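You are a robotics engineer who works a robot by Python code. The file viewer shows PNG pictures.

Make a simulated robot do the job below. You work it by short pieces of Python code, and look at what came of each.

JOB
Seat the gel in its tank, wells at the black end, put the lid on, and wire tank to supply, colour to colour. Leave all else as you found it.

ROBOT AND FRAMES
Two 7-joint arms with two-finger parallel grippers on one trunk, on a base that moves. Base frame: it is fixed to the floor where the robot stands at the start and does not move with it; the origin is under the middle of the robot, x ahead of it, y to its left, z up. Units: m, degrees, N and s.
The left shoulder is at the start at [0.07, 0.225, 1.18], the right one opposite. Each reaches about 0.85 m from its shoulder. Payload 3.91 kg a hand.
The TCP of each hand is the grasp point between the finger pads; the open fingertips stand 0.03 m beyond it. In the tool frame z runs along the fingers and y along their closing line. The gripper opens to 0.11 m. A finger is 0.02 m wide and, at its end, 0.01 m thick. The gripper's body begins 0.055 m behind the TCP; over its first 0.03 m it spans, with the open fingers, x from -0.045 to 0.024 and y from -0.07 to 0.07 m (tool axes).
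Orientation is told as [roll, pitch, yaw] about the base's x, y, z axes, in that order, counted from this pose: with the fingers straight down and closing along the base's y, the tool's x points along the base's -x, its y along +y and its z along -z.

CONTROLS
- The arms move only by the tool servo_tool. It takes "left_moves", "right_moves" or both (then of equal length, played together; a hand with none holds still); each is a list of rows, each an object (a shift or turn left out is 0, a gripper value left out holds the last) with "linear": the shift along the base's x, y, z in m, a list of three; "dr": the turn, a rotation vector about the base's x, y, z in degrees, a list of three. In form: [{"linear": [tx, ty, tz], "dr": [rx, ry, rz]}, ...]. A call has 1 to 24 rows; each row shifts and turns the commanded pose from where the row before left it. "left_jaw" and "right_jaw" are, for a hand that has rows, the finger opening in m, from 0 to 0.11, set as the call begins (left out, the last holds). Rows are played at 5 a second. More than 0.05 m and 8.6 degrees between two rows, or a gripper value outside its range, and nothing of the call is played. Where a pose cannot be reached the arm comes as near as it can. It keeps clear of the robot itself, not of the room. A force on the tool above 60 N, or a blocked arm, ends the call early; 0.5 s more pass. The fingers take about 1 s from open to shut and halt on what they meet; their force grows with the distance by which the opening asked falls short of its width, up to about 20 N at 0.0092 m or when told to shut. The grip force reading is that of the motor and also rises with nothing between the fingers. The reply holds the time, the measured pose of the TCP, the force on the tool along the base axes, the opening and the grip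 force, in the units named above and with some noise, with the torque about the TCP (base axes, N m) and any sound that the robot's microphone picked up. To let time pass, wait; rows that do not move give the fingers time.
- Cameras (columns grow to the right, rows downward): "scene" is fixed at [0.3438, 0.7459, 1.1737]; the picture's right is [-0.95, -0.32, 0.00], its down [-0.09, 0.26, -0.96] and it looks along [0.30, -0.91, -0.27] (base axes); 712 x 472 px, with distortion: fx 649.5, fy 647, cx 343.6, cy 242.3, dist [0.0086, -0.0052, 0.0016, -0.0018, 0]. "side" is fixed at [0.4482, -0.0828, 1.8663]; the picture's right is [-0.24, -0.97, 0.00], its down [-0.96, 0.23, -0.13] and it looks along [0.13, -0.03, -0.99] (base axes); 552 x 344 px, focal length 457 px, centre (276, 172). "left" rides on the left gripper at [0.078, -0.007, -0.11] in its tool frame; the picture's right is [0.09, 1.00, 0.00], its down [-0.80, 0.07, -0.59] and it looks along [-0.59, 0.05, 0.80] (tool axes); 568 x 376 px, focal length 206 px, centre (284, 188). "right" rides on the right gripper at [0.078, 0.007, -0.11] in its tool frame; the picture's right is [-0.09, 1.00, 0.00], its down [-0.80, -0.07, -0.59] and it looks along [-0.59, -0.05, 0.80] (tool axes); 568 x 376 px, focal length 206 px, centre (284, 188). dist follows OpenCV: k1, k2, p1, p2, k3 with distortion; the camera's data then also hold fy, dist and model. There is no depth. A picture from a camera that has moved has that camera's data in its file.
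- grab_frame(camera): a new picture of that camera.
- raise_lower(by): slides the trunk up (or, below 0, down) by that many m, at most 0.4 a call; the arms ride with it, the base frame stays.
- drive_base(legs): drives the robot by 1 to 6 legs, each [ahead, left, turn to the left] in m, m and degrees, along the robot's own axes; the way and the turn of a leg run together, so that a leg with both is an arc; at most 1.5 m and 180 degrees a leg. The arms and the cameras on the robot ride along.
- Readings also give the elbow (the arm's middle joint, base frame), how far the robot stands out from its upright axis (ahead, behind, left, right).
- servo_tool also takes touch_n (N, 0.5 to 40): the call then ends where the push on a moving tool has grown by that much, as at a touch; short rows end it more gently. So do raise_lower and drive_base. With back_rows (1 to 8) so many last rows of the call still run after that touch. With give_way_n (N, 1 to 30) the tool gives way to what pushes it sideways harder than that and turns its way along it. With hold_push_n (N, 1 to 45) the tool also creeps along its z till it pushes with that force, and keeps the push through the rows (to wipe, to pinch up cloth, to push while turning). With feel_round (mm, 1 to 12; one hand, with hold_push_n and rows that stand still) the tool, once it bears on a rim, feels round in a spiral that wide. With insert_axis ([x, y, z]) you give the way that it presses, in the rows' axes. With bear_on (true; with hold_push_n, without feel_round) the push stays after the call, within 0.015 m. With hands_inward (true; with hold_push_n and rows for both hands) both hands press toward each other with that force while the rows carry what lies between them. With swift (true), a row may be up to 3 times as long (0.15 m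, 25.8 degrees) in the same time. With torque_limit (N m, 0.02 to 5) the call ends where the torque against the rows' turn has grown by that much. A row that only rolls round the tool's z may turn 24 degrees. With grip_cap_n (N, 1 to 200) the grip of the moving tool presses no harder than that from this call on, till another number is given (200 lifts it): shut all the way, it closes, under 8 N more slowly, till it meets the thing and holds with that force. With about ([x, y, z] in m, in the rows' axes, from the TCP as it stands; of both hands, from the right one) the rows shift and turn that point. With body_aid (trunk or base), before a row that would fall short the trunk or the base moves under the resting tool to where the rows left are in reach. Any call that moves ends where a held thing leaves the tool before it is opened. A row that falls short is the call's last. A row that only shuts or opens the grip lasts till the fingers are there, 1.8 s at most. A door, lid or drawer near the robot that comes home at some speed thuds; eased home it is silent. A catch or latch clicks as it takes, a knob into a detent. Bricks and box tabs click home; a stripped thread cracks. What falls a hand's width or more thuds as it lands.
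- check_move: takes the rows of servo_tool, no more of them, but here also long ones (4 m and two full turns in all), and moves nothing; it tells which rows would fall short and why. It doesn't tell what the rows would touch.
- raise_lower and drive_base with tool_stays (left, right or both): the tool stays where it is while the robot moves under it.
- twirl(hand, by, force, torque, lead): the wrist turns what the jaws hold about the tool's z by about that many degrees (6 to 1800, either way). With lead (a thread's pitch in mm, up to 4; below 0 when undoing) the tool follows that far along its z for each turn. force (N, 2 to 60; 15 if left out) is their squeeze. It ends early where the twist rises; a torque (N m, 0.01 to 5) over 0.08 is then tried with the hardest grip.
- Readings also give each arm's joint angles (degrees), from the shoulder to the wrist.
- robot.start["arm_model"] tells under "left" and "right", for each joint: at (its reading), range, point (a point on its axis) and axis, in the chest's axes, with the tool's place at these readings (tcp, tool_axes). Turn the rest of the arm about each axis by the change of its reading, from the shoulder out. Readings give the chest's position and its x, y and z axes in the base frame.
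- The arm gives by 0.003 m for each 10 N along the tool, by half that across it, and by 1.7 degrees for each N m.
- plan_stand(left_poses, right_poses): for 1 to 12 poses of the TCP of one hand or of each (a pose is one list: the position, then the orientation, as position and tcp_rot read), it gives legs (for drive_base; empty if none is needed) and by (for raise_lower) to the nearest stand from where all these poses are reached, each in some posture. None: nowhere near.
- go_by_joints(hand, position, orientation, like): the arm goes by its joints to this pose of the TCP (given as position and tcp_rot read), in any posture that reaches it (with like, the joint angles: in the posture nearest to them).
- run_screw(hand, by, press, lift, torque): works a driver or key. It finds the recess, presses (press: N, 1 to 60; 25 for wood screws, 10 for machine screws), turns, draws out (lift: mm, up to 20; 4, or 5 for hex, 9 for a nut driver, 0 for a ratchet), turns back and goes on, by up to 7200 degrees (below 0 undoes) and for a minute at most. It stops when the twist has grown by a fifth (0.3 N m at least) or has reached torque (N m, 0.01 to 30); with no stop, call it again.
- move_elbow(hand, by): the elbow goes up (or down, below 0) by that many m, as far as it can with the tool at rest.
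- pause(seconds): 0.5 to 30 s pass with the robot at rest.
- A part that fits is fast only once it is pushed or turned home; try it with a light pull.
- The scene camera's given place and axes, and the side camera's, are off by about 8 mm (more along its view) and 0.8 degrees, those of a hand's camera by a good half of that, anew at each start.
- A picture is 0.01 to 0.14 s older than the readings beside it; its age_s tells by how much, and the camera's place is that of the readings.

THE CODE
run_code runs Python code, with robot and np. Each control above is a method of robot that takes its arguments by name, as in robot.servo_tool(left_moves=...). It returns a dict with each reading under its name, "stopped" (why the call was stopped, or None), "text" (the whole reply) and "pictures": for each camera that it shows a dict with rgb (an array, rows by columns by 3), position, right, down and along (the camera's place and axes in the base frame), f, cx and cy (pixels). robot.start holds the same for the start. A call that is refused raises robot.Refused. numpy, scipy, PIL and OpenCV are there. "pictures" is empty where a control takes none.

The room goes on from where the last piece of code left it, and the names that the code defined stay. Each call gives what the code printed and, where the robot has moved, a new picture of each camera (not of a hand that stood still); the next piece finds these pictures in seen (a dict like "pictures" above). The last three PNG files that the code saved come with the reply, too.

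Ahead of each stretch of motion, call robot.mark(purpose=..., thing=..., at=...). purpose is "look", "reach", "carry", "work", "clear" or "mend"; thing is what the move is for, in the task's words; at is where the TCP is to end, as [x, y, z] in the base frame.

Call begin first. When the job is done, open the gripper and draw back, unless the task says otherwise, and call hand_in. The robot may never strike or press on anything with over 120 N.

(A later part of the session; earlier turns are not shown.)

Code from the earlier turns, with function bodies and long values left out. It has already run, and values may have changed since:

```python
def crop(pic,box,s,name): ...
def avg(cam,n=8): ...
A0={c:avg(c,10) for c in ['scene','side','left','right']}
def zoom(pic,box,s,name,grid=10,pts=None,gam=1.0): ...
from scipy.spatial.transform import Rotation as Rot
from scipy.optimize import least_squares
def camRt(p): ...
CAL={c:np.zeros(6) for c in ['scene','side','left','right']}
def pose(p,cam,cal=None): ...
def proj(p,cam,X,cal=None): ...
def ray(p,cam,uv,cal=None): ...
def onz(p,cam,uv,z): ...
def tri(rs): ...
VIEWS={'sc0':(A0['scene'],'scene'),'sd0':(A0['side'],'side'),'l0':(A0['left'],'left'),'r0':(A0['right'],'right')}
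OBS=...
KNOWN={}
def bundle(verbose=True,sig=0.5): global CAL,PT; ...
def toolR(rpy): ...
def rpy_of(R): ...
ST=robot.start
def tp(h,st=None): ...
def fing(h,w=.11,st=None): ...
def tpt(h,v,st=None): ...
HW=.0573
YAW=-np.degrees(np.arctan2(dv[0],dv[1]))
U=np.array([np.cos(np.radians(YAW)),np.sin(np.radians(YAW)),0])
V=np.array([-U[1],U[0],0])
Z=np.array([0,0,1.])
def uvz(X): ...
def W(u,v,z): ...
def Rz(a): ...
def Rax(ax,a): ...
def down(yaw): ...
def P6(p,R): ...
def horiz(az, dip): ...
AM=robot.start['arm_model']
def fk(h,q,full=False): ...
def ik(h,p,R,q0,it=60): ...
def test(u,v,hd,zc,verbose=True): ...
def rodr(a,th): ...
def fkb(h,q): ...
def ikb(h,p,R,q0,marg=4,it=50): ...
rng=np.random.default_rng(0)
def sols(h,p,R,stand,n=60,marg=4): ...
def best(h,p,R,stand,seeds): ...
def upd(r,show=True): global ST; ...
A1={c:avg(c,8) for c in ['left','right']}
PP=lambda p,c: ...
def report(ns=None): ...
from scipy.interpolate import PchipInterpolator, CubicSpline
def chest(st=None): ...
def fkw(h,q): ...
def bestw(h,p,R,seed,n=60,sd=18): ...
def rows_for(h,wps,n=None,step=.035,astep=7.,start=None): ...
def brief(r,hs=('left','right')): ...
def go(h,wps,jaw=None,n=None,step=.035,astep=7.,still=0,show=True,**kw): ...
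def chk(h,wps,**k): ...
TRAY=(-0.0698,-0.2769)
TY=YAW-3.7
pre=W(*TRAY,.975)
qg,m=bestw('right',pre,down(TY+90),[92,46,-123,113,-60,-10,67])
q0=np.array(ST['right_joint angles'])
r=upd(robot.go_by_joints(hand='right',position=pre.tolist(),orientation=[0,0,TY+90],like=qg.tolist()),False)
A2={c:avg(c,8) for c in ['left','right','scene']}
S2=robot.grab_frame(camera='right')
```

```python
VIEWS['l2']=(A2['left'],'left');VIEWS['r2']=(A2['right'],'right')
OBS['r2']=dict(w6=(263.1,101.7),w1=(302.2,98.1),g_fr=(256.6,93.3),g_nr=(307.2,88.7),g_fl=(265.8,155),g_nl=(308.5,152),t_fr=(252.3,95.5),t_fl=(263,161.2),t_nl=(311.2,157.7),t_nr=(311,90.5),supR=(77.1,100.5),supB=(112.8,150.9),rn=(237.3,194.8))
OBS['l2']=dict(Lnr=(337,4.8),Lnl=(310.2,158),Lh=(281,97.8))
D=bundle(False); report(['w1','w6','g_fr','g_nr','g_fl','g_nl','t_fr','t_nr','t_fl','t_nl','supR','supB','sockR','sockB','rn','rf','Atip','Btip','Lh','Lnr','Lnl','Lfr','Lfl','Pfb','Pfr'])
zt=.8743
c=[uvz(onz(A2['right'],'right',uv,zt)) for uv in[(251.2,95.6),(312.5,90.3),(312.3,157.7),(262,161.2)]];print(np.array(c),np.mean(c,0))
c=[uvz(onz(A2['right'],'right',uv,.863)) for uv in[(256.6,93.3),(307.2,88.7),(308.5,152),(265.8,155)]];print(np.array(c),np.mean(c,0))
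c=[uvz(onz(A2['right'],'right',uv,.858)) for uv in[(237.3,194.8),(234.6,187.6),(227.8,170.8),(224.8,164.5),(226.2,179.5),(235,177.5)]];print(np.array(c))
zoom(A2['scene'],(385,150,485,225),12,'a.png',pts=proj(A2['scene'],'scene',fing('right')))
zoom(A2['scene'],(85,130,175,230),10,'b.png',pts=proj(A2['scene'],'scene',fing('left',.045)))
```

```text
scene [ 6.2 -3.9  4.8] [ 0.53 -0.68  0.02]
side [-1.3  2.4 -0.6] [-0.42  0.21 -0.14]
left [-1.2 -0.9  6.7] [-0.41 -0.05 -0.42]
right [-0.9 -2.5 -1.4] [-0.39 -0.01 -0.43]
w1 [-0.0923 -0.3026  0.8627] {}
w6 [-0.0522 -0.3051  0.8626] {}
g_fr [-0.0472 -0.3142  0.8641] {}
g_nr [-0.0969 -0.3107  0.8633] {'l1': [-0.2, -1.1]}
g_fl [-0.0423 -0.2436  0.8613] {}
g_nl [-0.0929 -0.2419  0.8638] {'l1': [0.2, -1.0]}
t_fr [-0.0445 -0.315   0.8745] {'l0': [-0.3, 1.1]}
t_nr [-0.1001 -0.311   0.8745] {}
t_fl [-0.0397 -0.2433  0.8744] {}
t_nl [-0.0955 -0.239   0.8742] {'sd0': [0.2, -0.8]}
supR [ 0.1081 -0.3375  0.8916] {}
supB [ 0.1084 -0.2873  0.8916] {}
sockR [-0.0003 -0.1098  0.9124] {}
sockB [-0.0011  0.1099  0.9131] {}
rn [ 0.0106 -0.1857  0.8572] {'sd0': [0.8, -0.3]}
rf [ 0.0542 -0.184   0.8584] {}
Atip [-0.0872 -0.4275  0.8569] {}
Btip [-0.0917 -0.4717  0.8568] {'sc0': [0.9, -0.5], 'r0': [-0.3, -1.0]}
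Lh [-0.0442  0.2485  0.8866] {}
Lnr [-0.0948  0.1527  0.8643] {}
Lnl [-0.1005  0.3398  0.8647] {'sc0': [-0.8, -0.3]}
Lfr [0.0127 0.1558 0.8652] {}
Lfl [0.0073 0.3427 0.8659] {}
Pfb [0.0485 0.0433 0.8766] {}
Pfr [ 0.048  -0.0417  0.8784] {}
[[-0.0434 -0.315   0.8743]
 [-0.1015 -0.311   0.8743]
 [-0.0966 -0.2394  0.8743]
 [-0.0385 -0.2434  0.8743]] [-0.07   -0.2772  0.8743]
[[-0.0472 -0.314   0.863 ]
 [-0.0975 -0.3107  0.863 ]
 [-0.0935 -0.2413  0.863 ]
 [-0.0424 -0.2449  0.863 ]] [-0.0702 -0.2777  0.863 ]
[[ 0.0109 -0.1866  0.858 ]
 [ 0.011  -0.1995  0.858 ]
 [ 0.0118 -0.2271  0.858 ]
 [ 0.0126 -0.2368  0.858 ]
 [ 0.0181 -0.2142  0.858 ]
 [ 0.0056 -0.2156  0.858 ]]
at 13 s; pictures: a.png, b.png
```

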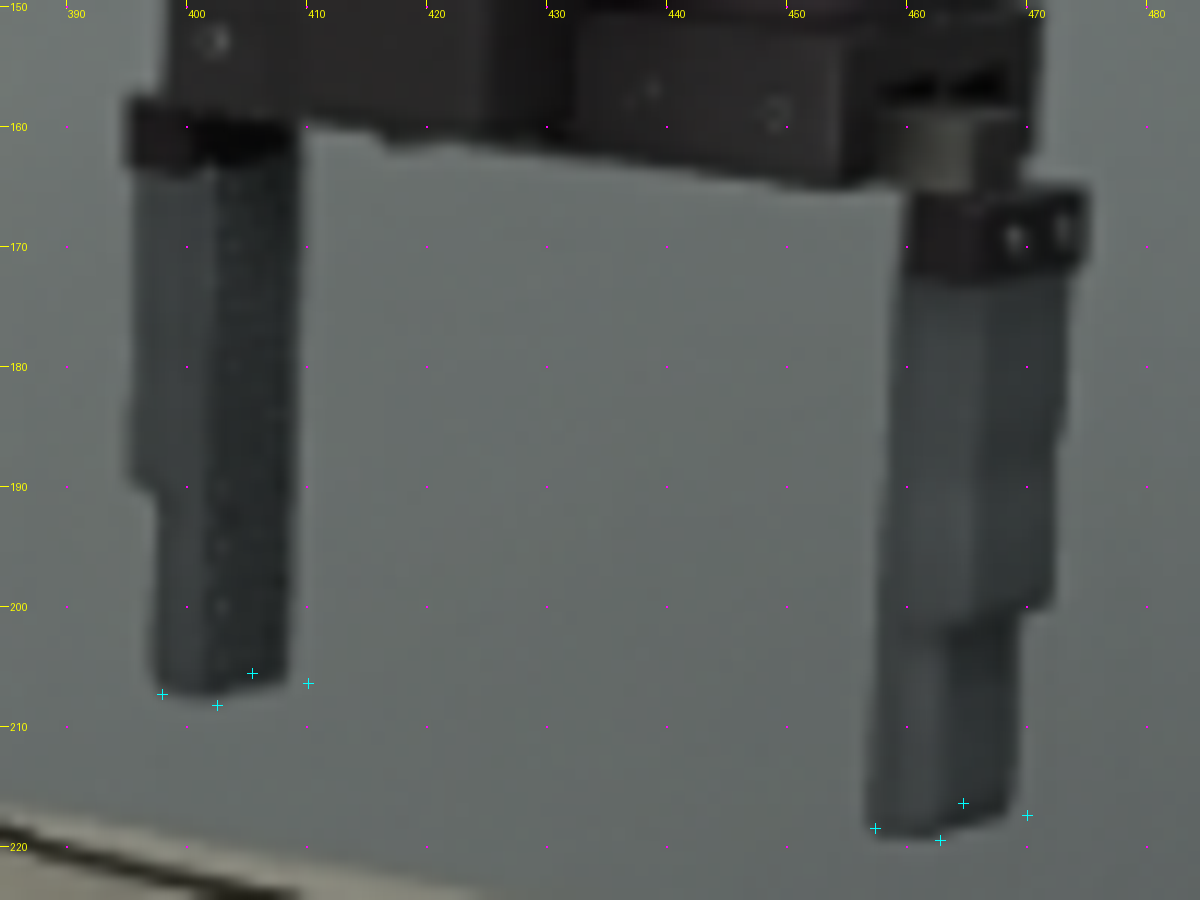

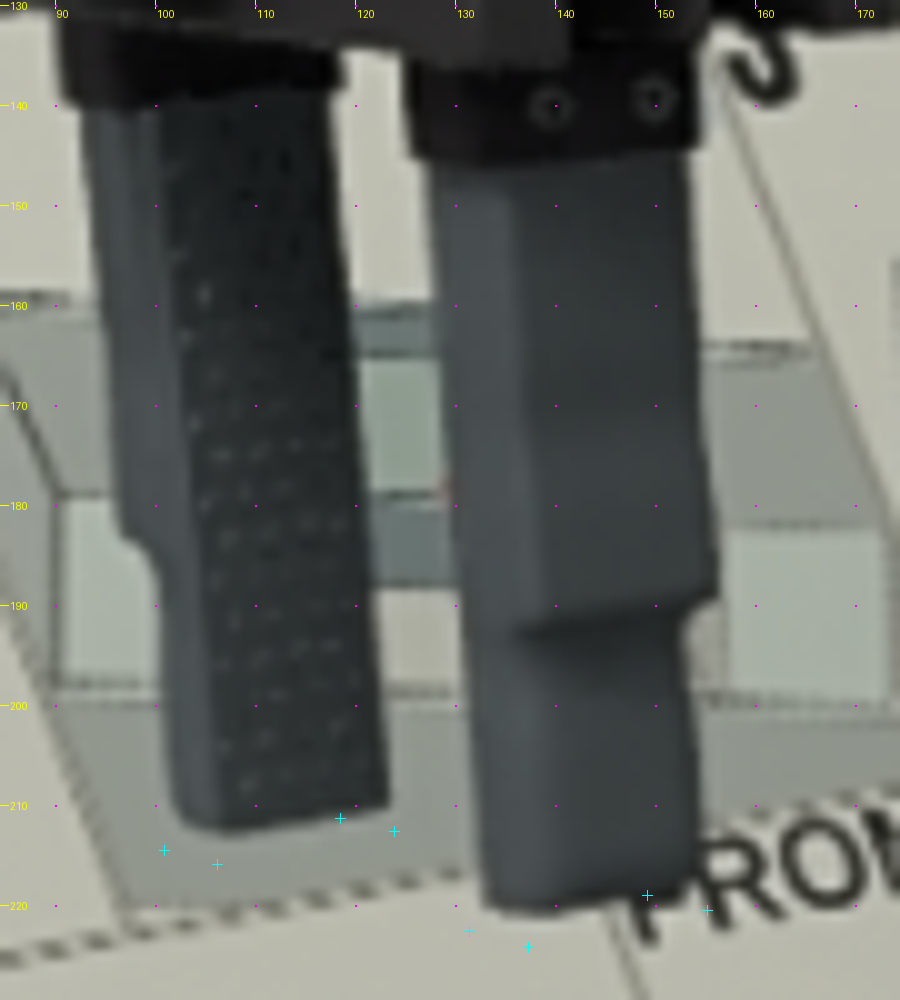

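```python
VIEWS['sc2']=(A2['scene'],'scene');OBS['sc2']={}
def anchor(view,h,name,v,uv): KNOWN[name]=tpt(h,v); OBS[view][name]=uv
anchor('sc2','right','k2a',[.01,-.0573,.03],(408.5,206.6))
anchor('sc2','right','k2b',[-.01,.0573,.03],(456.7,219))
anchor('sc2','left','k2c',[.01,-.0248,.03],(123.3,210.2))
anchor('sc2','left','k2d',[-.01,.0248,.03],(132.6,220.5))
LEVEL=[('sockB','sockR'),('Lnr','Lnl'),('Lfr','Lfl'),('Lnr','Lfr'),('supB','supR'),('rn','Atip'),('rn','rf'),('Atip','Btip'),('Bno','Rno'),('Bfo','Rfo'),('Bno','Bfo'),('Rno','Rfo')]
def bundle(verbose=False,sig=0.5):
    global CAL,PT
    names=sorted({n for v in OBS.values() for n in v if sum(n in w for w in OBS.values())>=2 and n not in KNOWN})
    cams=list(CAL)
    X0=np.array([tri([ray(*VIEWS[v],OBS[v][n]) for v in OBS if n in OBS[v]]) for n in names])
    hv=[v for v in OBS if VIEWS[v][1] in('left','right') and v not in('l0','r0')]
    def res(x,det=False):
        cal={c:x[6*i:6*i+6] for i,c in enumerate(cams)}
        X=dict(zip(names,x[24:].reshape(-1,3))); X.update(KNOWN)
        r=[];D={}
        for v,o in OBS.items():
            ns=[n for n in o if n in X]
            if not ns: continue
            e=proj(*VIEWS[v],np.array([X[n] for n in ns]),cal)-np.array([o[n] for n in ns]); r.append(e.ravel()/sig); D[v]=dict(zip(ns,e))
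        for c in cams:
            k=1 if c in('scene','side') else .55
            r.append(cal[c]/(k*np.array([.005,.005,.008,.008,.008,.008])))
        r.append(np.array([(X[a][2]-X[b][2])/.0003 for a,b in LEVEL]))
        return (cal,X,D) if det else np.concatenate(r)
    s=least_squares(res,np.concatenate([np.concatenate([CAL[c] for c in cams]),X0.ravel()]),loss='soft_l1',f_scale=2,x_scale=.01)
    CAL,PT,D=res(s.x,True)
    return D
D=bundle(); report(['w1','w6','t_fr','t_nr','t_fl','t_nl','supR','supB','sockR','sockB','rn','rf','Atip','Btip','Lh','Lnr','Lnl','Lfr','Lfl','Pfb','Pfr','k2a','k2b','k2c','k2d'])
TRAY=(-0.0700,-0.2773); TY=YAW-3.85
robot.mark(purpose='reach',thing='gel tray',at=W(*TRAY,.891).tolist())
r=go('right',[(W(*TRAY,.891),down(TY+90))],jaw=0.072,step=.018,still=1)
```

```text
scene [ 5.8 -1.7  3.8] [ 0.62 -0.64 -0.17]
side [-2.   2.  -0.3] [-0.46  0.26 -0.15]
left [-1.  -0.8  7. ] [-0.35 -0.12 -0.45]
right [-0.6 -2.6 -1.3] [-0.35 -0.06 -0.44]
w1 [-0.0925 -0.3028  0.863 ] {}
w6 [-0.0524 -0.3053  0.8628] {}
t_fr [-0.0447 -0.3152  0.8746] {'l0': [-0.3, 1.1]}
t_nr [-0.1003 -0.3112  0.8746] {}
t_fl [-0.0399 -0.2435  0.8742] {}
t_nl [-0.0956 -0.2393  0.874 ] {'sd0': [0.1, -0.9]}
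supR [ 0.1079 -0.3377  0.8915] {}
supB [ 0.1082 -0.2875  0.8915] {}
sockR [-0.0004 -0.1099  0.9117] {}
sockB [-0.0012  0.1099  0.9117] {}
rn [ 0.0103 -0.1861  0.8573] {'sd0': [0.9, -0.3]}
rf [ 0.0542 -0.1842  0.8574] {}
Atip [-0.0875 -0.4277  0.8573] {}
Btip [-0.092  -0.4718  0.8573] {'sc0': [0.8, -0.4], 'r0': [-0.3, -0.9]}
Lh [-0.0443  0.2487  0.8847] {}
Lnr [-0.095   0.1525  0.863 ] {}
Lnl [-0.1008  0.3402  0.8629] {'sc0': [-1.1, -0.6], 'l1': [-0.3, -0.8]}
Lfr [0.0127 0.1557 0.8631] {}
Lfl [0.0073 0.3429 0.8633] {}
Pfb [0.0483 0.043  0.876 ] {}
Pfr [ 0.0479 -0.042   0.878 ] {}
k2a [-0.0135 -0.2926  0.946 ] {}
k2b [-0.1266 -0.265   0.946 ] {'sc2': [1.8, -0.2]}
k2c [-0.0266  0.2456  1.0296] {}
k2d [-0.0764  0.265   1.0294] {}
t 14.8 stopped: None
right uvz [-0.071  -0.2753  0.8886] rot [0.1, 0.1, 64.6] F [-0.4, -0.1, 0.8] T [0.03, 0.03, -0.01] w 0.0719 g 0.1 q [88.4, 50.1, -122.3, 105.1, -57.6, -9.4, 56.2]
["right joints allow a turn about the tool's z of: [120.0, -230.0]"]
at 15 s; pictures: scene, right, side
```

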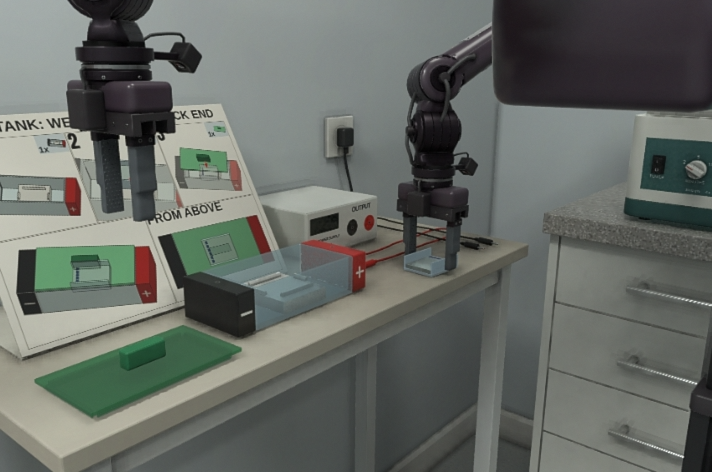

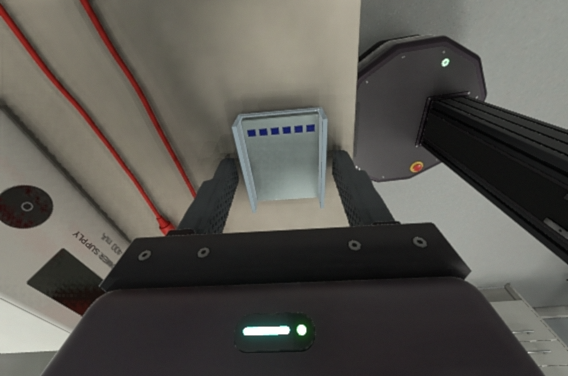

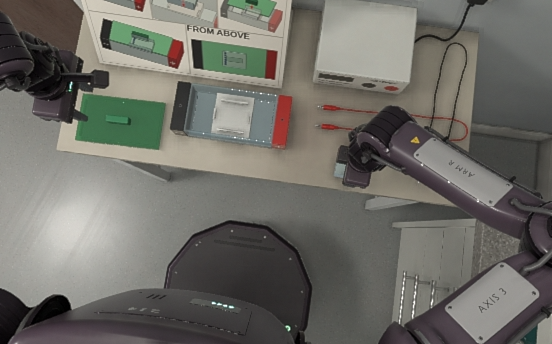

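```python
A3={c:avg(c,6) for c in ['right','scene']}; ST3=ST
CMD={}
def shift(h,du=0,dv=0,dz=0,n=1,jaw=None,still=0,dr=None,show=True,**kw):
    d=(du*U+dv*V+dz*Z)/n
    rows=[dict(linear=d.tolist(),dr=(np.array(dr)/n).tolist() if dr is not None else [0,0,0])]*n+[dict(linear=[0,0,0])]*still
    a={h+'_moves':rows}
    if jaw is not None: a[h+'_jaw']=jaw
    r=upd(robot.servo_tool(**a,**kw),False)
    if show: brief(r,(h,))
    return r
robot.mark(purpose='reach',thing='gel tray',at=W(*TRAY,.891).tolist())
r=shift('right',.001,-.0018,.003,jaw=0.0,still=4,grip_cap_n=12)
A4={c:avg(c,6) for c in ['right','scene']}
zoom(A3['right'],(215,95,365,225),7,'a.png',pts=PP(A3['right'],'right'))
zoom(A4['right'],(215,95,365,225),7,'b.png',pts=PP(A4['right'],'right'))
zoom(A4['scene'],(395,225,470,285),14,'c.png',pts=proj(A4['scene'],'scene',fing('right',.058)),gam=.8)
```

```text
t 16.2 stopped: None
right uvz [-0.0685 -0.2761  0.8934] rot [0.1, 0.1, 64.5] F [-0.2, -1.0, 2.0] T [0.0, -0.01, 0.0] w 0.0576 g 11.4 q [88.8, 50.3, -122.0, 105.1, -58.2, -8.9, 56.0]
['left_mean force: [-0.04, 0.0, 0.09]', 'right_mean force: [-0.14, -0.03, 0.85]', "right joints allow a turn about the tool's z of: [120.0, -230.0]"]
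at 16 s; pictures: scene, right, side, a.png, b.png, c.png
```

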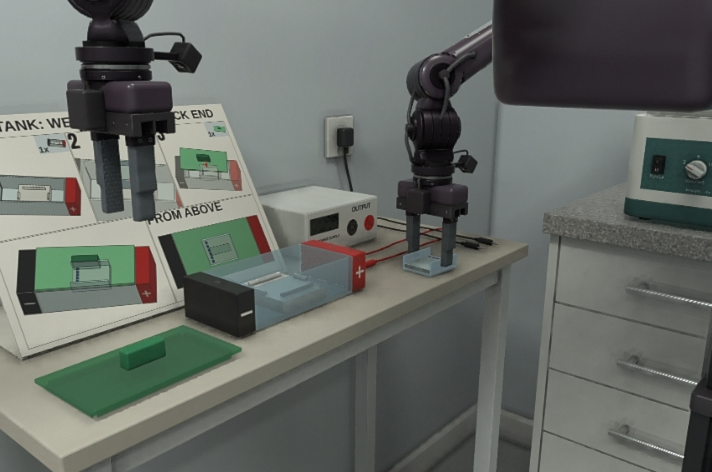

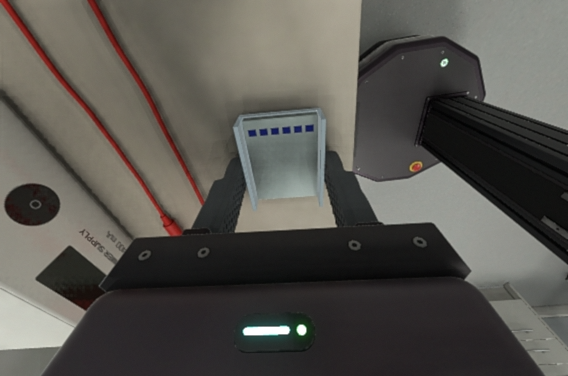

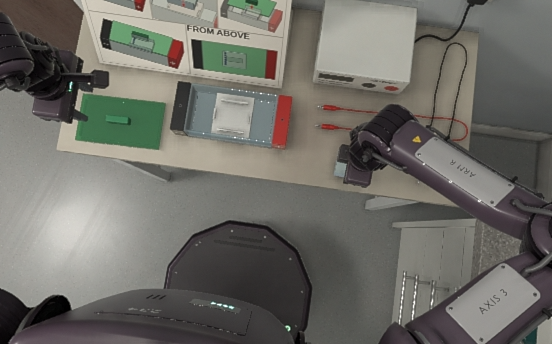

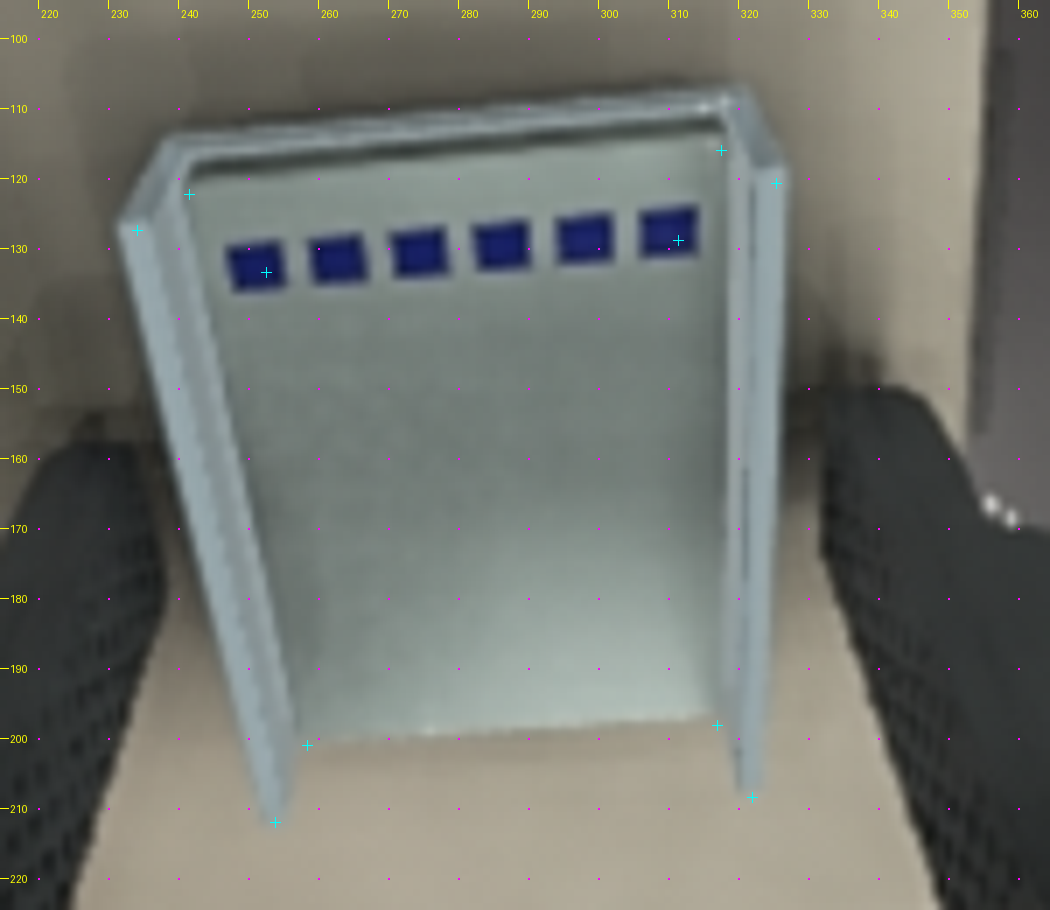

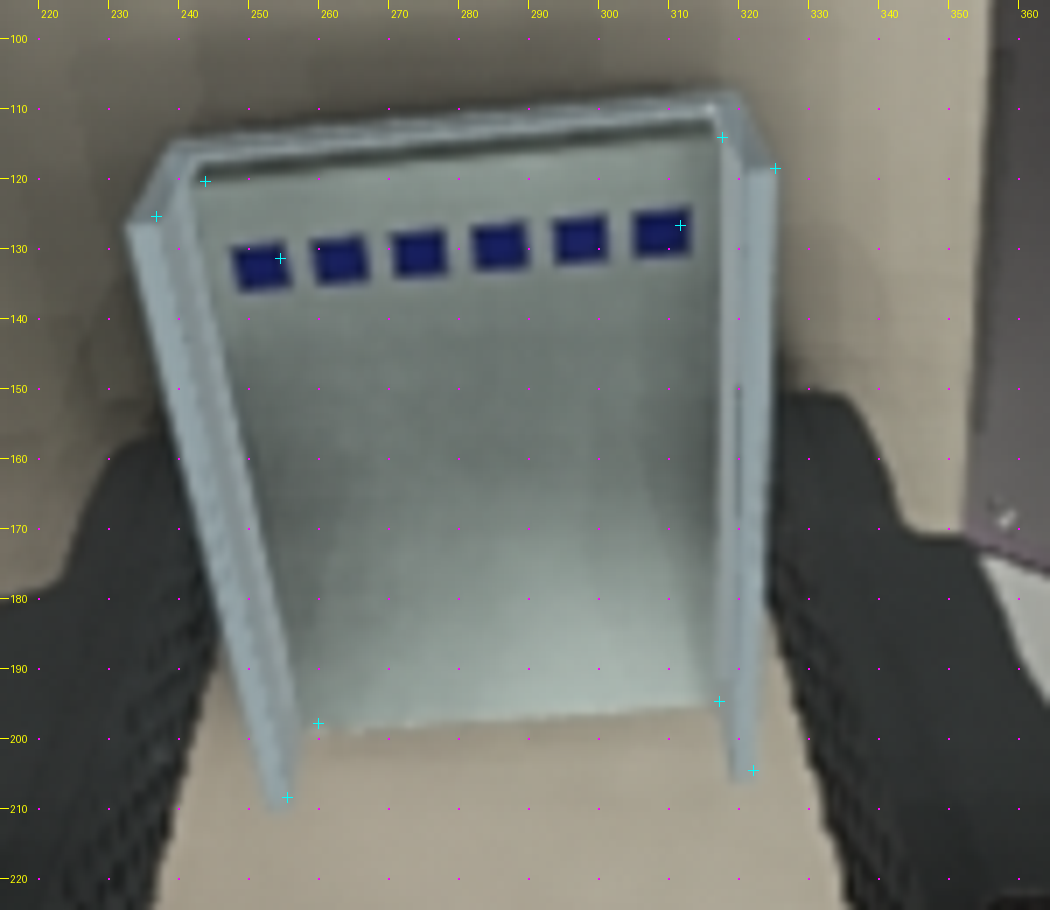

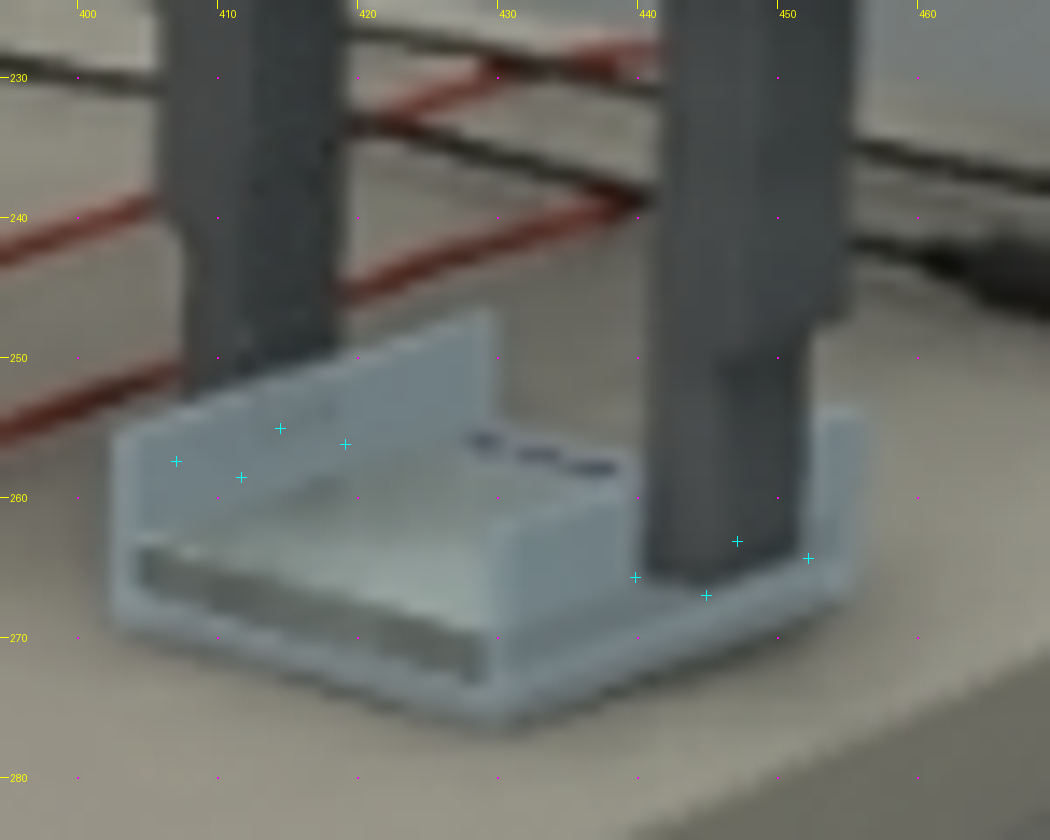

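```python
ps=np.array([robot.grab_frame(camera='right')['pictures']['right']['position'] for _ in range(6)]);print(ps)
# hand-camera mount from the start data
MOUNT={}
for h in('left','right'):
    p,R=tp(h,robot.start); Rc,tc=camRt(robot.start['pictures'][h]); MOUNT[h]=(R.T@Rc,R.T@(tc-p)); print(h,MOUNT[h])
def tcp_of(pic,h):
    Rc,tc=camRt(pic); R=Rc@MOUNT[h][0].T; return tc-R@MOUNT[h][1],R
for A in(A3,A4):
    p,R=tcp_of(A['right'],'right'); print(uvz(p),rpy_of(R))
p,R=tcp_of(A4['right'],'right')
c=np.array([onz(A4['right'],'right',uv,.8745) for uv in[(232.6,126.5),(325.3,118.6),(321.8,206.2),(252.7,210.4)]]);print((c-p)@R,((c-p)@R).mean(0))
c=np.array([onz(A4['right'],'right',uv,.863) for uv in[(241.7,120.3),(317.5,113.7),(317,195),(257.2,199.2)]]);print((c-p)@R,((c-p)@R).mean(0))
wps=[(W(-.069,-.276,.935),down(TY+90)),(W(-.055,-.22,.99),down(TY+135)),(W(-.02,-.09,1.0),down(YAW+210)),(W(0,0,.975),down(YAW+270))]
chk('right',wps,step=.03,astep=8)
```

```text
[[ 0.5007 -0.3485  1.0032]
 [ 0.5007 -0.3485  1.0032]
 [ 0.5007 -0.3485  1.0032]
 [ 0.5007 -0.3485  1.0032]
 [ 0.5007 -0.3485  1.0032]
 [ 0.5007 -0.3485  1.0032]]
left (array([[ 0.0893, -0.8016, -0.5912],
       [ 0.996 ,  0.0718,  0.0531],
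       [-0.0001, -0.5936,  0.8048]]), array([ 0.0759, -0.0077, -0.1072]))
right (array([[-0.0882, -0.8003, -0.5931],
       [ 0.9961, -0.0716, -0.0515],
       [-0.0013, -0.5953,  0.8035]]), array([ 0.0798,  0.0079, -0.1097]))
[-0.0691 -0.2745  0.8886] [-0.0203  0.1666 64.621 ]
[-0.0683 -0.275   0.8934] [ 0.0971  0.0819 64.4638]
[[ 0.038  -0.0293  0.0189]
 [ 0.0382  0.0294  0.019 ]
 [-0.0351  0.0293  0.0189]
 [-0.0352 -0.029   0.0188]] [0.0015 0.0001 0.0189]
[[ 0.0377 -0.0254  0.0304]
 [ 0.0379  0.026   0.0305]
 [-0.0321  0.0267  0.0304]
 [-0.0327 -0.026   0.0303]] [0.0027 0.0003 0.0304]
Traceback (most recent call last):
  File "code21", line 15, in <module>
    chk('right',wps,step=.03,astep=8)
    ~~~^^^^^^^^^^^^^^^^^^^^^^^^^^^^^^
  File "code15", line 45, in chk
    rows=rows_for(h,wps,**k); print(len(rows),robot.check_move(**{h+'_moves':rows})['text'])
                                              ~~~~~~~~~~~~~~~~^^^^^^^^^^^^^^^^^^^^^
Refused: the rows must be a list of 1 to 24 entries
at 16 s; pictures: none, as the robot has not moved
```

```python
for s in(robot.start,ST3,ST):
    for h in('left','right'):
        if h in s['pictures']:
            p,R=tp(h,s); Rc,tc=camRt(s['pictures'][h]); print(h,R.T@(tc-p),tc,s['robot x, y, heading'],s['chest position'],uvz(p))
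print(A3['right']['position'],A4['right']['position'])
for s in(ST3,ST):
    c,C=chest(s);P_,R_=fk('right',s['right_joint angles']);print(uvz(C@P_+c))
print(ST['text'])
```

```text
left [ 0.0759 -0.0077 -0.1072] [ 0.3624 -0.0758  1.208 ] [-0.0015, -0.0005, -0.3] [0.0034, -0.003, 1.1796] [-0.2429 -0.116   1.1007]
right [ 0.0798  0.0079 -0.1097] [ 0.3063 -0.4721  1.1703] [-0.0015, -0.0005, -0.3] [0.0034, -0.003, 1.1796] [-0.1399 -0.5184  1.0605]
[ 0.5002 -0.3476  0.9985] [ 0.5007 -0.3485  1.0032]
[-0.0741 -0.274   0.892 ]
[-0.0724 -0.2749  0.8959]
clock: 16.2
left_position: [0.7527, 0.207, 1.0594]
left_tcp_rot: [-0.3, -0.1, 69.1]
left_ft_force: [0.2, -0.2, -0.5]
left_mean force: [-0.04, 0.0, 0.09]
left_wrist_torque: [0.02, 0.01, 0.01]
left_width: 0.0449
left_grip_force: 0.0
left_joint angles: [124.8, 58.1, -132.8, 115.7, -71.3, 10.2, -126.3]
left_elbow: [0.6236, 0.4527, 1.4122]
right_position: [0.5414, -0.2809, 0.8934]
right_tcp_rot: [0.1, 0.1, 64.5]
right_ft_force: [-0.2, -1.0, 2.0]
right_mean force: [-0.14, -0.03, 0.85]
right_wrist_torque: [0.0, -0.01, 0.0]
right_width: 0.0576
right_grip_force: 11.4
right_joint angles: [88.8, 50.3, -122.0, 105.1, -58.2, -8.9, 56.0]
right_elbow: [0.3382, -0.4156, 1.312]
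right joints allow a turn about the tool's z of: [120.0, -230.0]
trunk travel left (down, up): [-0.82, 0.12]
robot x, y, heading: [0.2469, 0.0983, -22.0]
stands out: [0.484, 0.265, 0.552, 0.524]
chest position: [0.2518, 0.0977, 1.3259]
chest axes: [[0.9279, -0.3728, -0.0038], [0.3728, 0.9279, -0.0002], [0.0036, -0.0013, 1.0]]
at 16 s; pictures: none, as the robot has not moved
```

```python
L=[('left',A1,[0.6328,-0.128,1.2403],[0,.3,-21.7]),('left',A2,W(-0.0516,0.2553,1.0595),[-.3,-.1,69.1]),('left',{'left':robot.grab_frame(camera='left')['pictures']['left']},ST['left_position'],ST['left_tcp_rot']),
('right',A1,[0.4279,-0.4891,1.2011],[0,.2,-21.9]),('right',A2,W(-0.07,-0.2788,0.976),[0,0,64.6]),('right',A3,ST3['right_position'],ST3['right_tcp_rot']),('right',A4,ST['right_position'],ST['right_tcp_rot'])]
for h,A,p,rp in L:
    R=toolR(rp);Rc,tc=camRt(A[h]); print(h,R.T@(tc-np.array(p)),np.degrees(Rot.from_matrix((R.T@Rc)@MOUNT[h][0].T).as_rotvec()),tc)
print(ST['pictures'].keys(),robot.grab_frame(camera='right').keys())
wps=[(W(-.069,-.276,.935),down(TY+90)),(W(-.055,-.22,.99),down(TY+135)),(W(-.02,-.09,1.0),down(YAW+210)),(W(0,0,.975),down(YAW+270))]
chk('right',wps[1:],step=.03,astep=8.4,n=23)
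```

```text
left [ 0.079  -0.0076 -0.1083] [-0.0715 -0.1346  0.2123] [ 0.5571 -0.1061  1.349 ]
left [ 0.0765 -0.0076 -0.1087] [-0.0642 -0.1163  0.0785] [0.7318 0.1329 1.1681]
left [ 0.0765 -0.0076 -0.1087] [-0.0691 -0.1086  0.0789] [0.7319 0.1329 1.168 ]
right [ 0.0789  0.0073 -0.1105] [ 0.001   0.155  -0.0066] [ 0.3578 -0.453   1.3119]
right [ 0.0764  0.0071 -0.1084] [-0.0021  0.0065  0.03  ] [ 0.4999 -0.3489  1.0844]
right [ 0.0787  0.0063 -0.1098] [ 0.1204  0.0667 -0.021 ] [ 0.5002 -0.3476  0.9985]
right [ 0.0787  0.0078 -0.1096] [ 0.0029 -0.0182  0.0362] [ 0.5007 -0.3485  1.0032]
dict_keys([]) dict_keys(['stopped', 'text', 'taken', 'pictures'])
23 every row is in reach
at 16 s; pictures: scene, side
```

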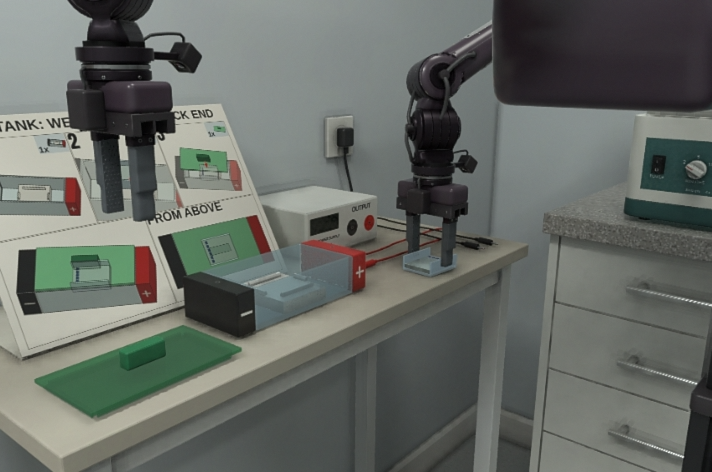

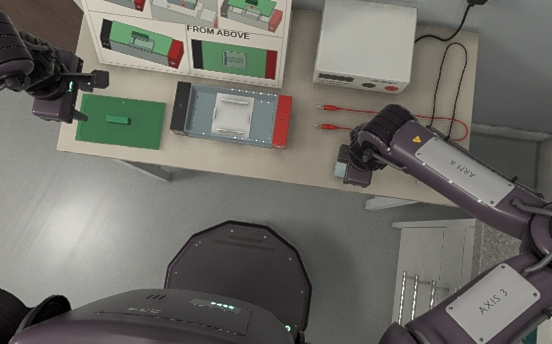

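```python
MS={'left':[],'right':[]}
for h,A,p,rp in L+[(h,A0,robot.start[h+'_position'],robot.start[h+'_tcp_rot']) for h in('left','right')]:
    R=toolR(rp);Rc,tc=camRt(A[h]); MS[h].append((R.T@Rc,R.T@(tc-np.array(p))))
NOM={'left':np.array([.078,-.007,-.11]),'right':np.array([.078,.007,-.11])}
def remount():
    for h in MS:
        t=np.mean([m[1] for m in MS[h]],0)
        MOUNT[h]=(Rot.from_matrix(np.array([m[0] for m in MS[h]])).mean().as_matrix(),NOM[h]+np.clip(t-NOM[h],-.0004,.0004))
        print(h,len(MS[h]),t,MOUNT[h][1])
remount()
def cur(h): return tcp_of(robot.grab_frame(camera=h)['pictures'][h],h)
def tp(h,st=None):
    if st is None: return cur(h)
    if isinstance(st.get(h),dict): return tcp_of(st[h],h)
    return np.array(st[h+'_position'],float),toolR(st[h+'_tcp_rot'])
def tpt(h,v,st=None):
    p,R=tp(h,st); return p+R@np.array(v,float)
def fing(h,w=.11,st=None):
    p,R=tp(h,st)
    return np.array([p+R@np.array([x,s*(w/2+t),.03]) for s in(-1,1) for x in(-.01,.01) for t in (0,.01)])
for h in('left','right'):
    for i,(x,y) in enumerate([(-.01,-HW),(.01,-HW),(-.01,HW),(.01,HW)]): KNOWN[f'k{h}{i}']=tpt(h,[x,y,.03],A0)
    KNOWN['ks'+h+'a']=tpt(h,[0,.064,.03],A0); KNOWN['ks'+h+'b']=tpt(h,[.01,-HW,.03],A0)
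KNOWN['k2a']=tpt('right',[.01,-.0573,.03],A2);KNOWN['k2b']=tpt('right',[-.01,.0573,.03],A2)
KNOWN['k2c']=tpt('left',[.01,-.0248,.03],A2);KNOWN['k2d']=tpt('left',[-.01,.0248,.03],A2)
VIEWS['r3']=(A3['right'],'right')
OBS['r3']=dict(w6=(251.2,132.7),w1=(310,127.6),g_fr=(241.3,120),g_nr=(318.3,113.5),g_fl=(257,200.8),g_nl=(318,196.8),t_fr=(233.3,126.3),t_nr=(324.8,118.7),t_fl=(253.7,212.5),t_nl=(321.6,208))
zoom(A3['right'],(0,175,70,240),10,'a.png',pts=PP(A3['right'],'right'),gam=.6)
D=bundle(); report(['w1','w6','t_fr','t_nr','t_fl','t_nl','supR','supB','sockR','sockB','rn','rf','Atip','Btip','Lh','Lnr','Lnl','Lfr','Lfl','Pfb','Pfr']+list(KNOWN))
p,R=tp('right',A4); print(uvz(p),rpy_of(R))
c=np.array([onz(A4['right'],'right',uv,.8745) for uv in[(232.6,126.5),(325.3,118.6),(321.8,206.2),(252.7,210.4)]]);print((c-p)@R,((c-p)@R).mean(0))
```

```text
left 4 [ 0.077  -0.0076 -0.1082] [ 0.0776 -0.0074 -0.1096]
right 5 [ 0.0785  0.0073 -0.1096] [ 0.0784  0.0073 -0.1096]
scene [1.8 0.1 4.8] [ 0.64 -0.42 -0.17]
side [-1.2  1.5  0.3] [-0.5   0.22 -0.03]
left [-1.3 -0.5  8.9] [-0.19 -0.17 -0.34]
right [ 0.6 -3.  -0.9] [-0.23 -0.28 -0.4 ]
w1 [-0.0927 -0.3032  0.8606] {}
w6 [-0.0524 -0.3058  0.8611] {'r1': [-0.2, 0.8]}
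t_fr [-0.0449 -0.3158  0.8728] {'l0': [-0.4, 0.9]}
t_nr [-0.1008 -0.3119  0.8728] {}
t_fl [-0.0402 -0.2435  0.8732] {}
t_nl [-0.0959 -0.2395  0.8725] {'sd0': [0.1, -0.8]}
supR [ 0.108  -0.3386  0.8903] {}
supB [ 0.1083 -0.2882  0.8903] {}
sockR [-0.     -0.1104  0.9099] {}
sockB [-0.0003  0.1098  0.9099] {}
rn [ 0.0102 -0.1865  0.8559] {'sd0': [0.9, -0.2]}
rf [ 0.054  -0.1849  0.856 ] {}
Atip [-0.0881 -0.4278  0.8559] {}
Btip [-0.0927 -0.472   0.8559] {'sc0': [0.7, -0.4], 'r0': [-0.2, -1.0]}
Lh [-0.0436  0.2491  0.8832] {}
Lnr [-0.0946  0.1531  0.8615] {'sc0': [0.8, -0.1], 'l1': [0.8, 0.0]}
Lnl [-0.0999  0.3406  0.8614] {'sc0': [-0.9, -0.5], 'l1': [-0.1, -0.8]}
Lfr [0.0135 0.1557 0.8616] {}
Lfl [0.0084 0.3429 0.8617] {}
Pfb [0.0491 0.0429 0.8732] {}
Pfr [ 0.0483 -0.0424  0.8756] {}
kleft0 [-0.2111 -0.1653  1.0681] {}
kleft1 [-0.2297 -0.1726  1.0681] {}
kleft2 [-0.2534 -0.0588  1.0682] {}
kleft3 [-0.272  -0.0661  1.0682] {'l0': [0.1, -1.0]}
kright0 [-0.1111 -0.5679  1.0306] {}
kright1 [-0.1297 -0.5752  1.0306] {'r0': [-0.8, -0.1]}
kright2 [-0.1532 -0.4613  1.0306] {}
kright3 [-0.1718 -0.4687  1.0307] {'r0': [0.8, -1.1]}
kslefta [-0.2651 -0.0562  1.0682] {'sc0': [-0.2, 0.8]}
ksleftb [-0.2297 -0.1726  1.0681] {'sc0': [-0.9, 0.9]}
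ksrighta [-0.165  -0.4588  1.0306] {}
ksrightb [-0.1297 -0.5752  1.0306] {}
k2a [-0.0132 -0.2906  0.9448] {}
k2b [-0.1262 -0.2629  0.9449] {'sc2': [0.9, -0.2]}
k2c [-0.0264  0.2469  1.0287] {}
k2d [-0.0762  0.2663  1.0285] {}
[-0.0691 -0.2763  0.8935] [ 0.1215  0.0399 64.4714]
[[ 0.0373 -0.029   0.019 ]
 [ 0.0374  0.0294  0.0191]
 [-0.0353  0.029   0.0191]
 [-0.0353 -0.0289  0.0189]] [0.001  0.0001 0.019 ]
at 16 s; pictures: a.png
```

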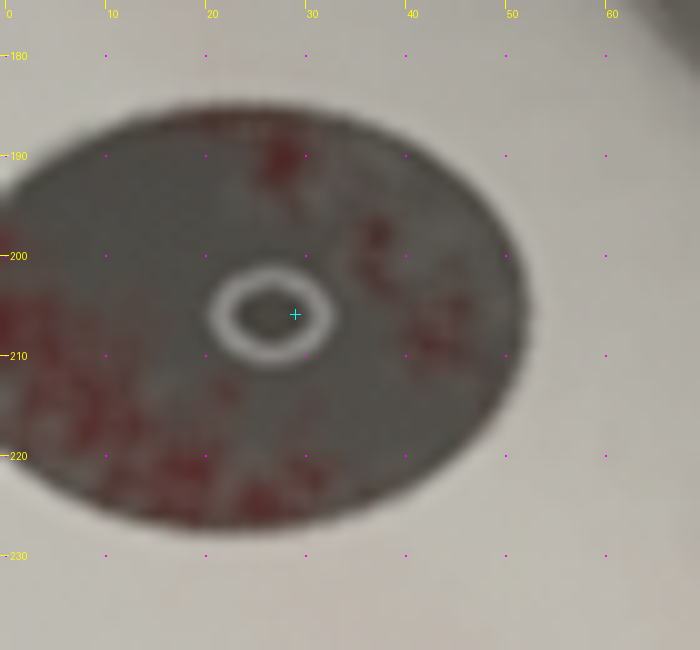

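```python
OBS['r3']['supB']=(26.6,206.0); D=bundle()
def upd(r,show=False):
    global ST
    ST=r
    for h in('left','right'):
        p,R=tp(h,{k:v for k,v in r.items() if k!=h});Rc,tc=camRt(robot.grab_frame(camera=h)['pictures'][h]); MS[h].append((R.T@Rc,R.T@(tc-p)))
    return r
def brief(r,hs=('left','right')):
    print('t',r['clock'],'stopped:',r['stopped'])
    for h in hs:
        p,R=cur(h)
        print(h,'uvz',uvz(p),'rot',rpy_of(R).round(2),'F(uvz)',(np.array([U,V,Z])@r[h+'_ft_force']).round(1),'T',r[h+'_wrist_torque'],'w',r[h+'_width'],'g',r[h+'_grip_force'],'q',r[h+'_joint angles'])
        if h+'_mean force' in r: print('  meanF(uvz)',(np.array([U,V,Z])@r[h+'_mean force']).round(2))
    std=('clock','left_','right_','trunk travel','robot x','stands out','chest ')
    ex=[l for l in r['text'].split('\n') if not l.startswith(std)]
    if ex: print(ex)
robot.mark(purpose='carry',thing='gel tray',at=W(0,0,.9175).tolist())
wps=[(W(-.069,-.274,.925),down(TY+97)),(W(-.055,-.22,.985),down(TY+138)),(W(-.02,-.09,.995),down(YAW+212)),(W(0,0,.968),down(YAW+270))]
rows=rows_for('right',wps,step=.03,astep=8); print(len(rows))
k=len(rows)
if k>24:
    rows=rows_for('right',wps,n=24,step=.04,astep=8)
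print(max(np.linalg.norm(x['dr']) for x in rows),max(np.linalg.norm(x['linear']) for x in rows))
print(robot.check_move(right_moves=rows)['text'])
```

```text
25
7.998064558115797 0.02361191743510153
every row is in reach
at 16 s; pictures: scene, side
```

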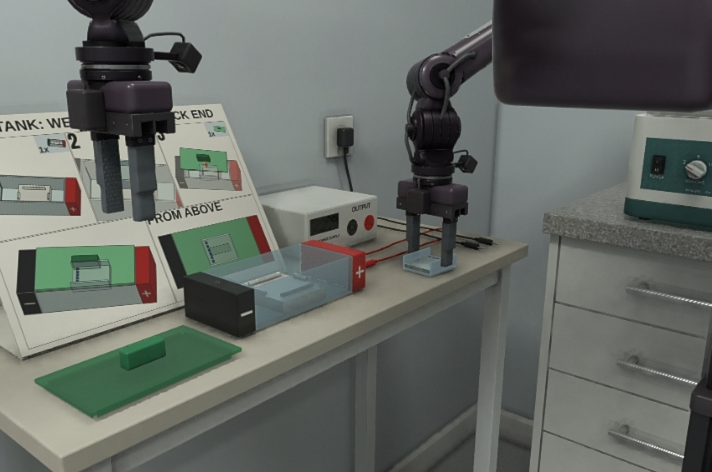

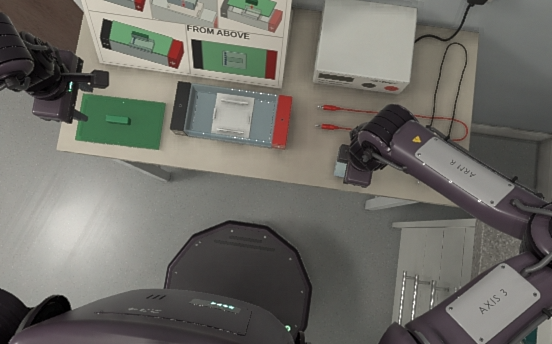

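```python
r=upd(robot.servo_tool(right_moves=rows)); brief(r)
A5={c:avg(c,6) for c in ['right','scene']}
zoom(A5['right'],(170,0,390,235),5,'a.png',pts=PP(A5['right'],'right'))
zoom(A5['scene'],(215,200,345,320),9,'b.png',pts=proj(A5['scene'],'scene',fing('right',.058)))
```

```text
t 22.3 stopped: None
left uvz [-0.0527  0.2564  1.0587] rot [-0.19 -0.02 69.2 ] F(uvz) [ 0.3 -0.1 -0.1] T [-0.01, 0.02, 0.05] w 0.0449 g 0.1 q [124.9, 58.1, -132.8, 115.9, -71.4, 10.2, -126.1]
right uvz [ 0.0002 -0.002   0.9669] rot [  -0.1    -0.04 -111.42] F(uvz) [-0.4 -0.1  0.1] T [-0.01, 0.05, -0.03] w 0.0574 g 11.7 q [105.2, -4.3, -129.7, 81.8, -51.1, 20.3, -92.6]
["right joints allow a turn about the tool's z of: [280.0, -90.0]"]
at 22 s; pictures: scene, right, side, a.png, b.png
```

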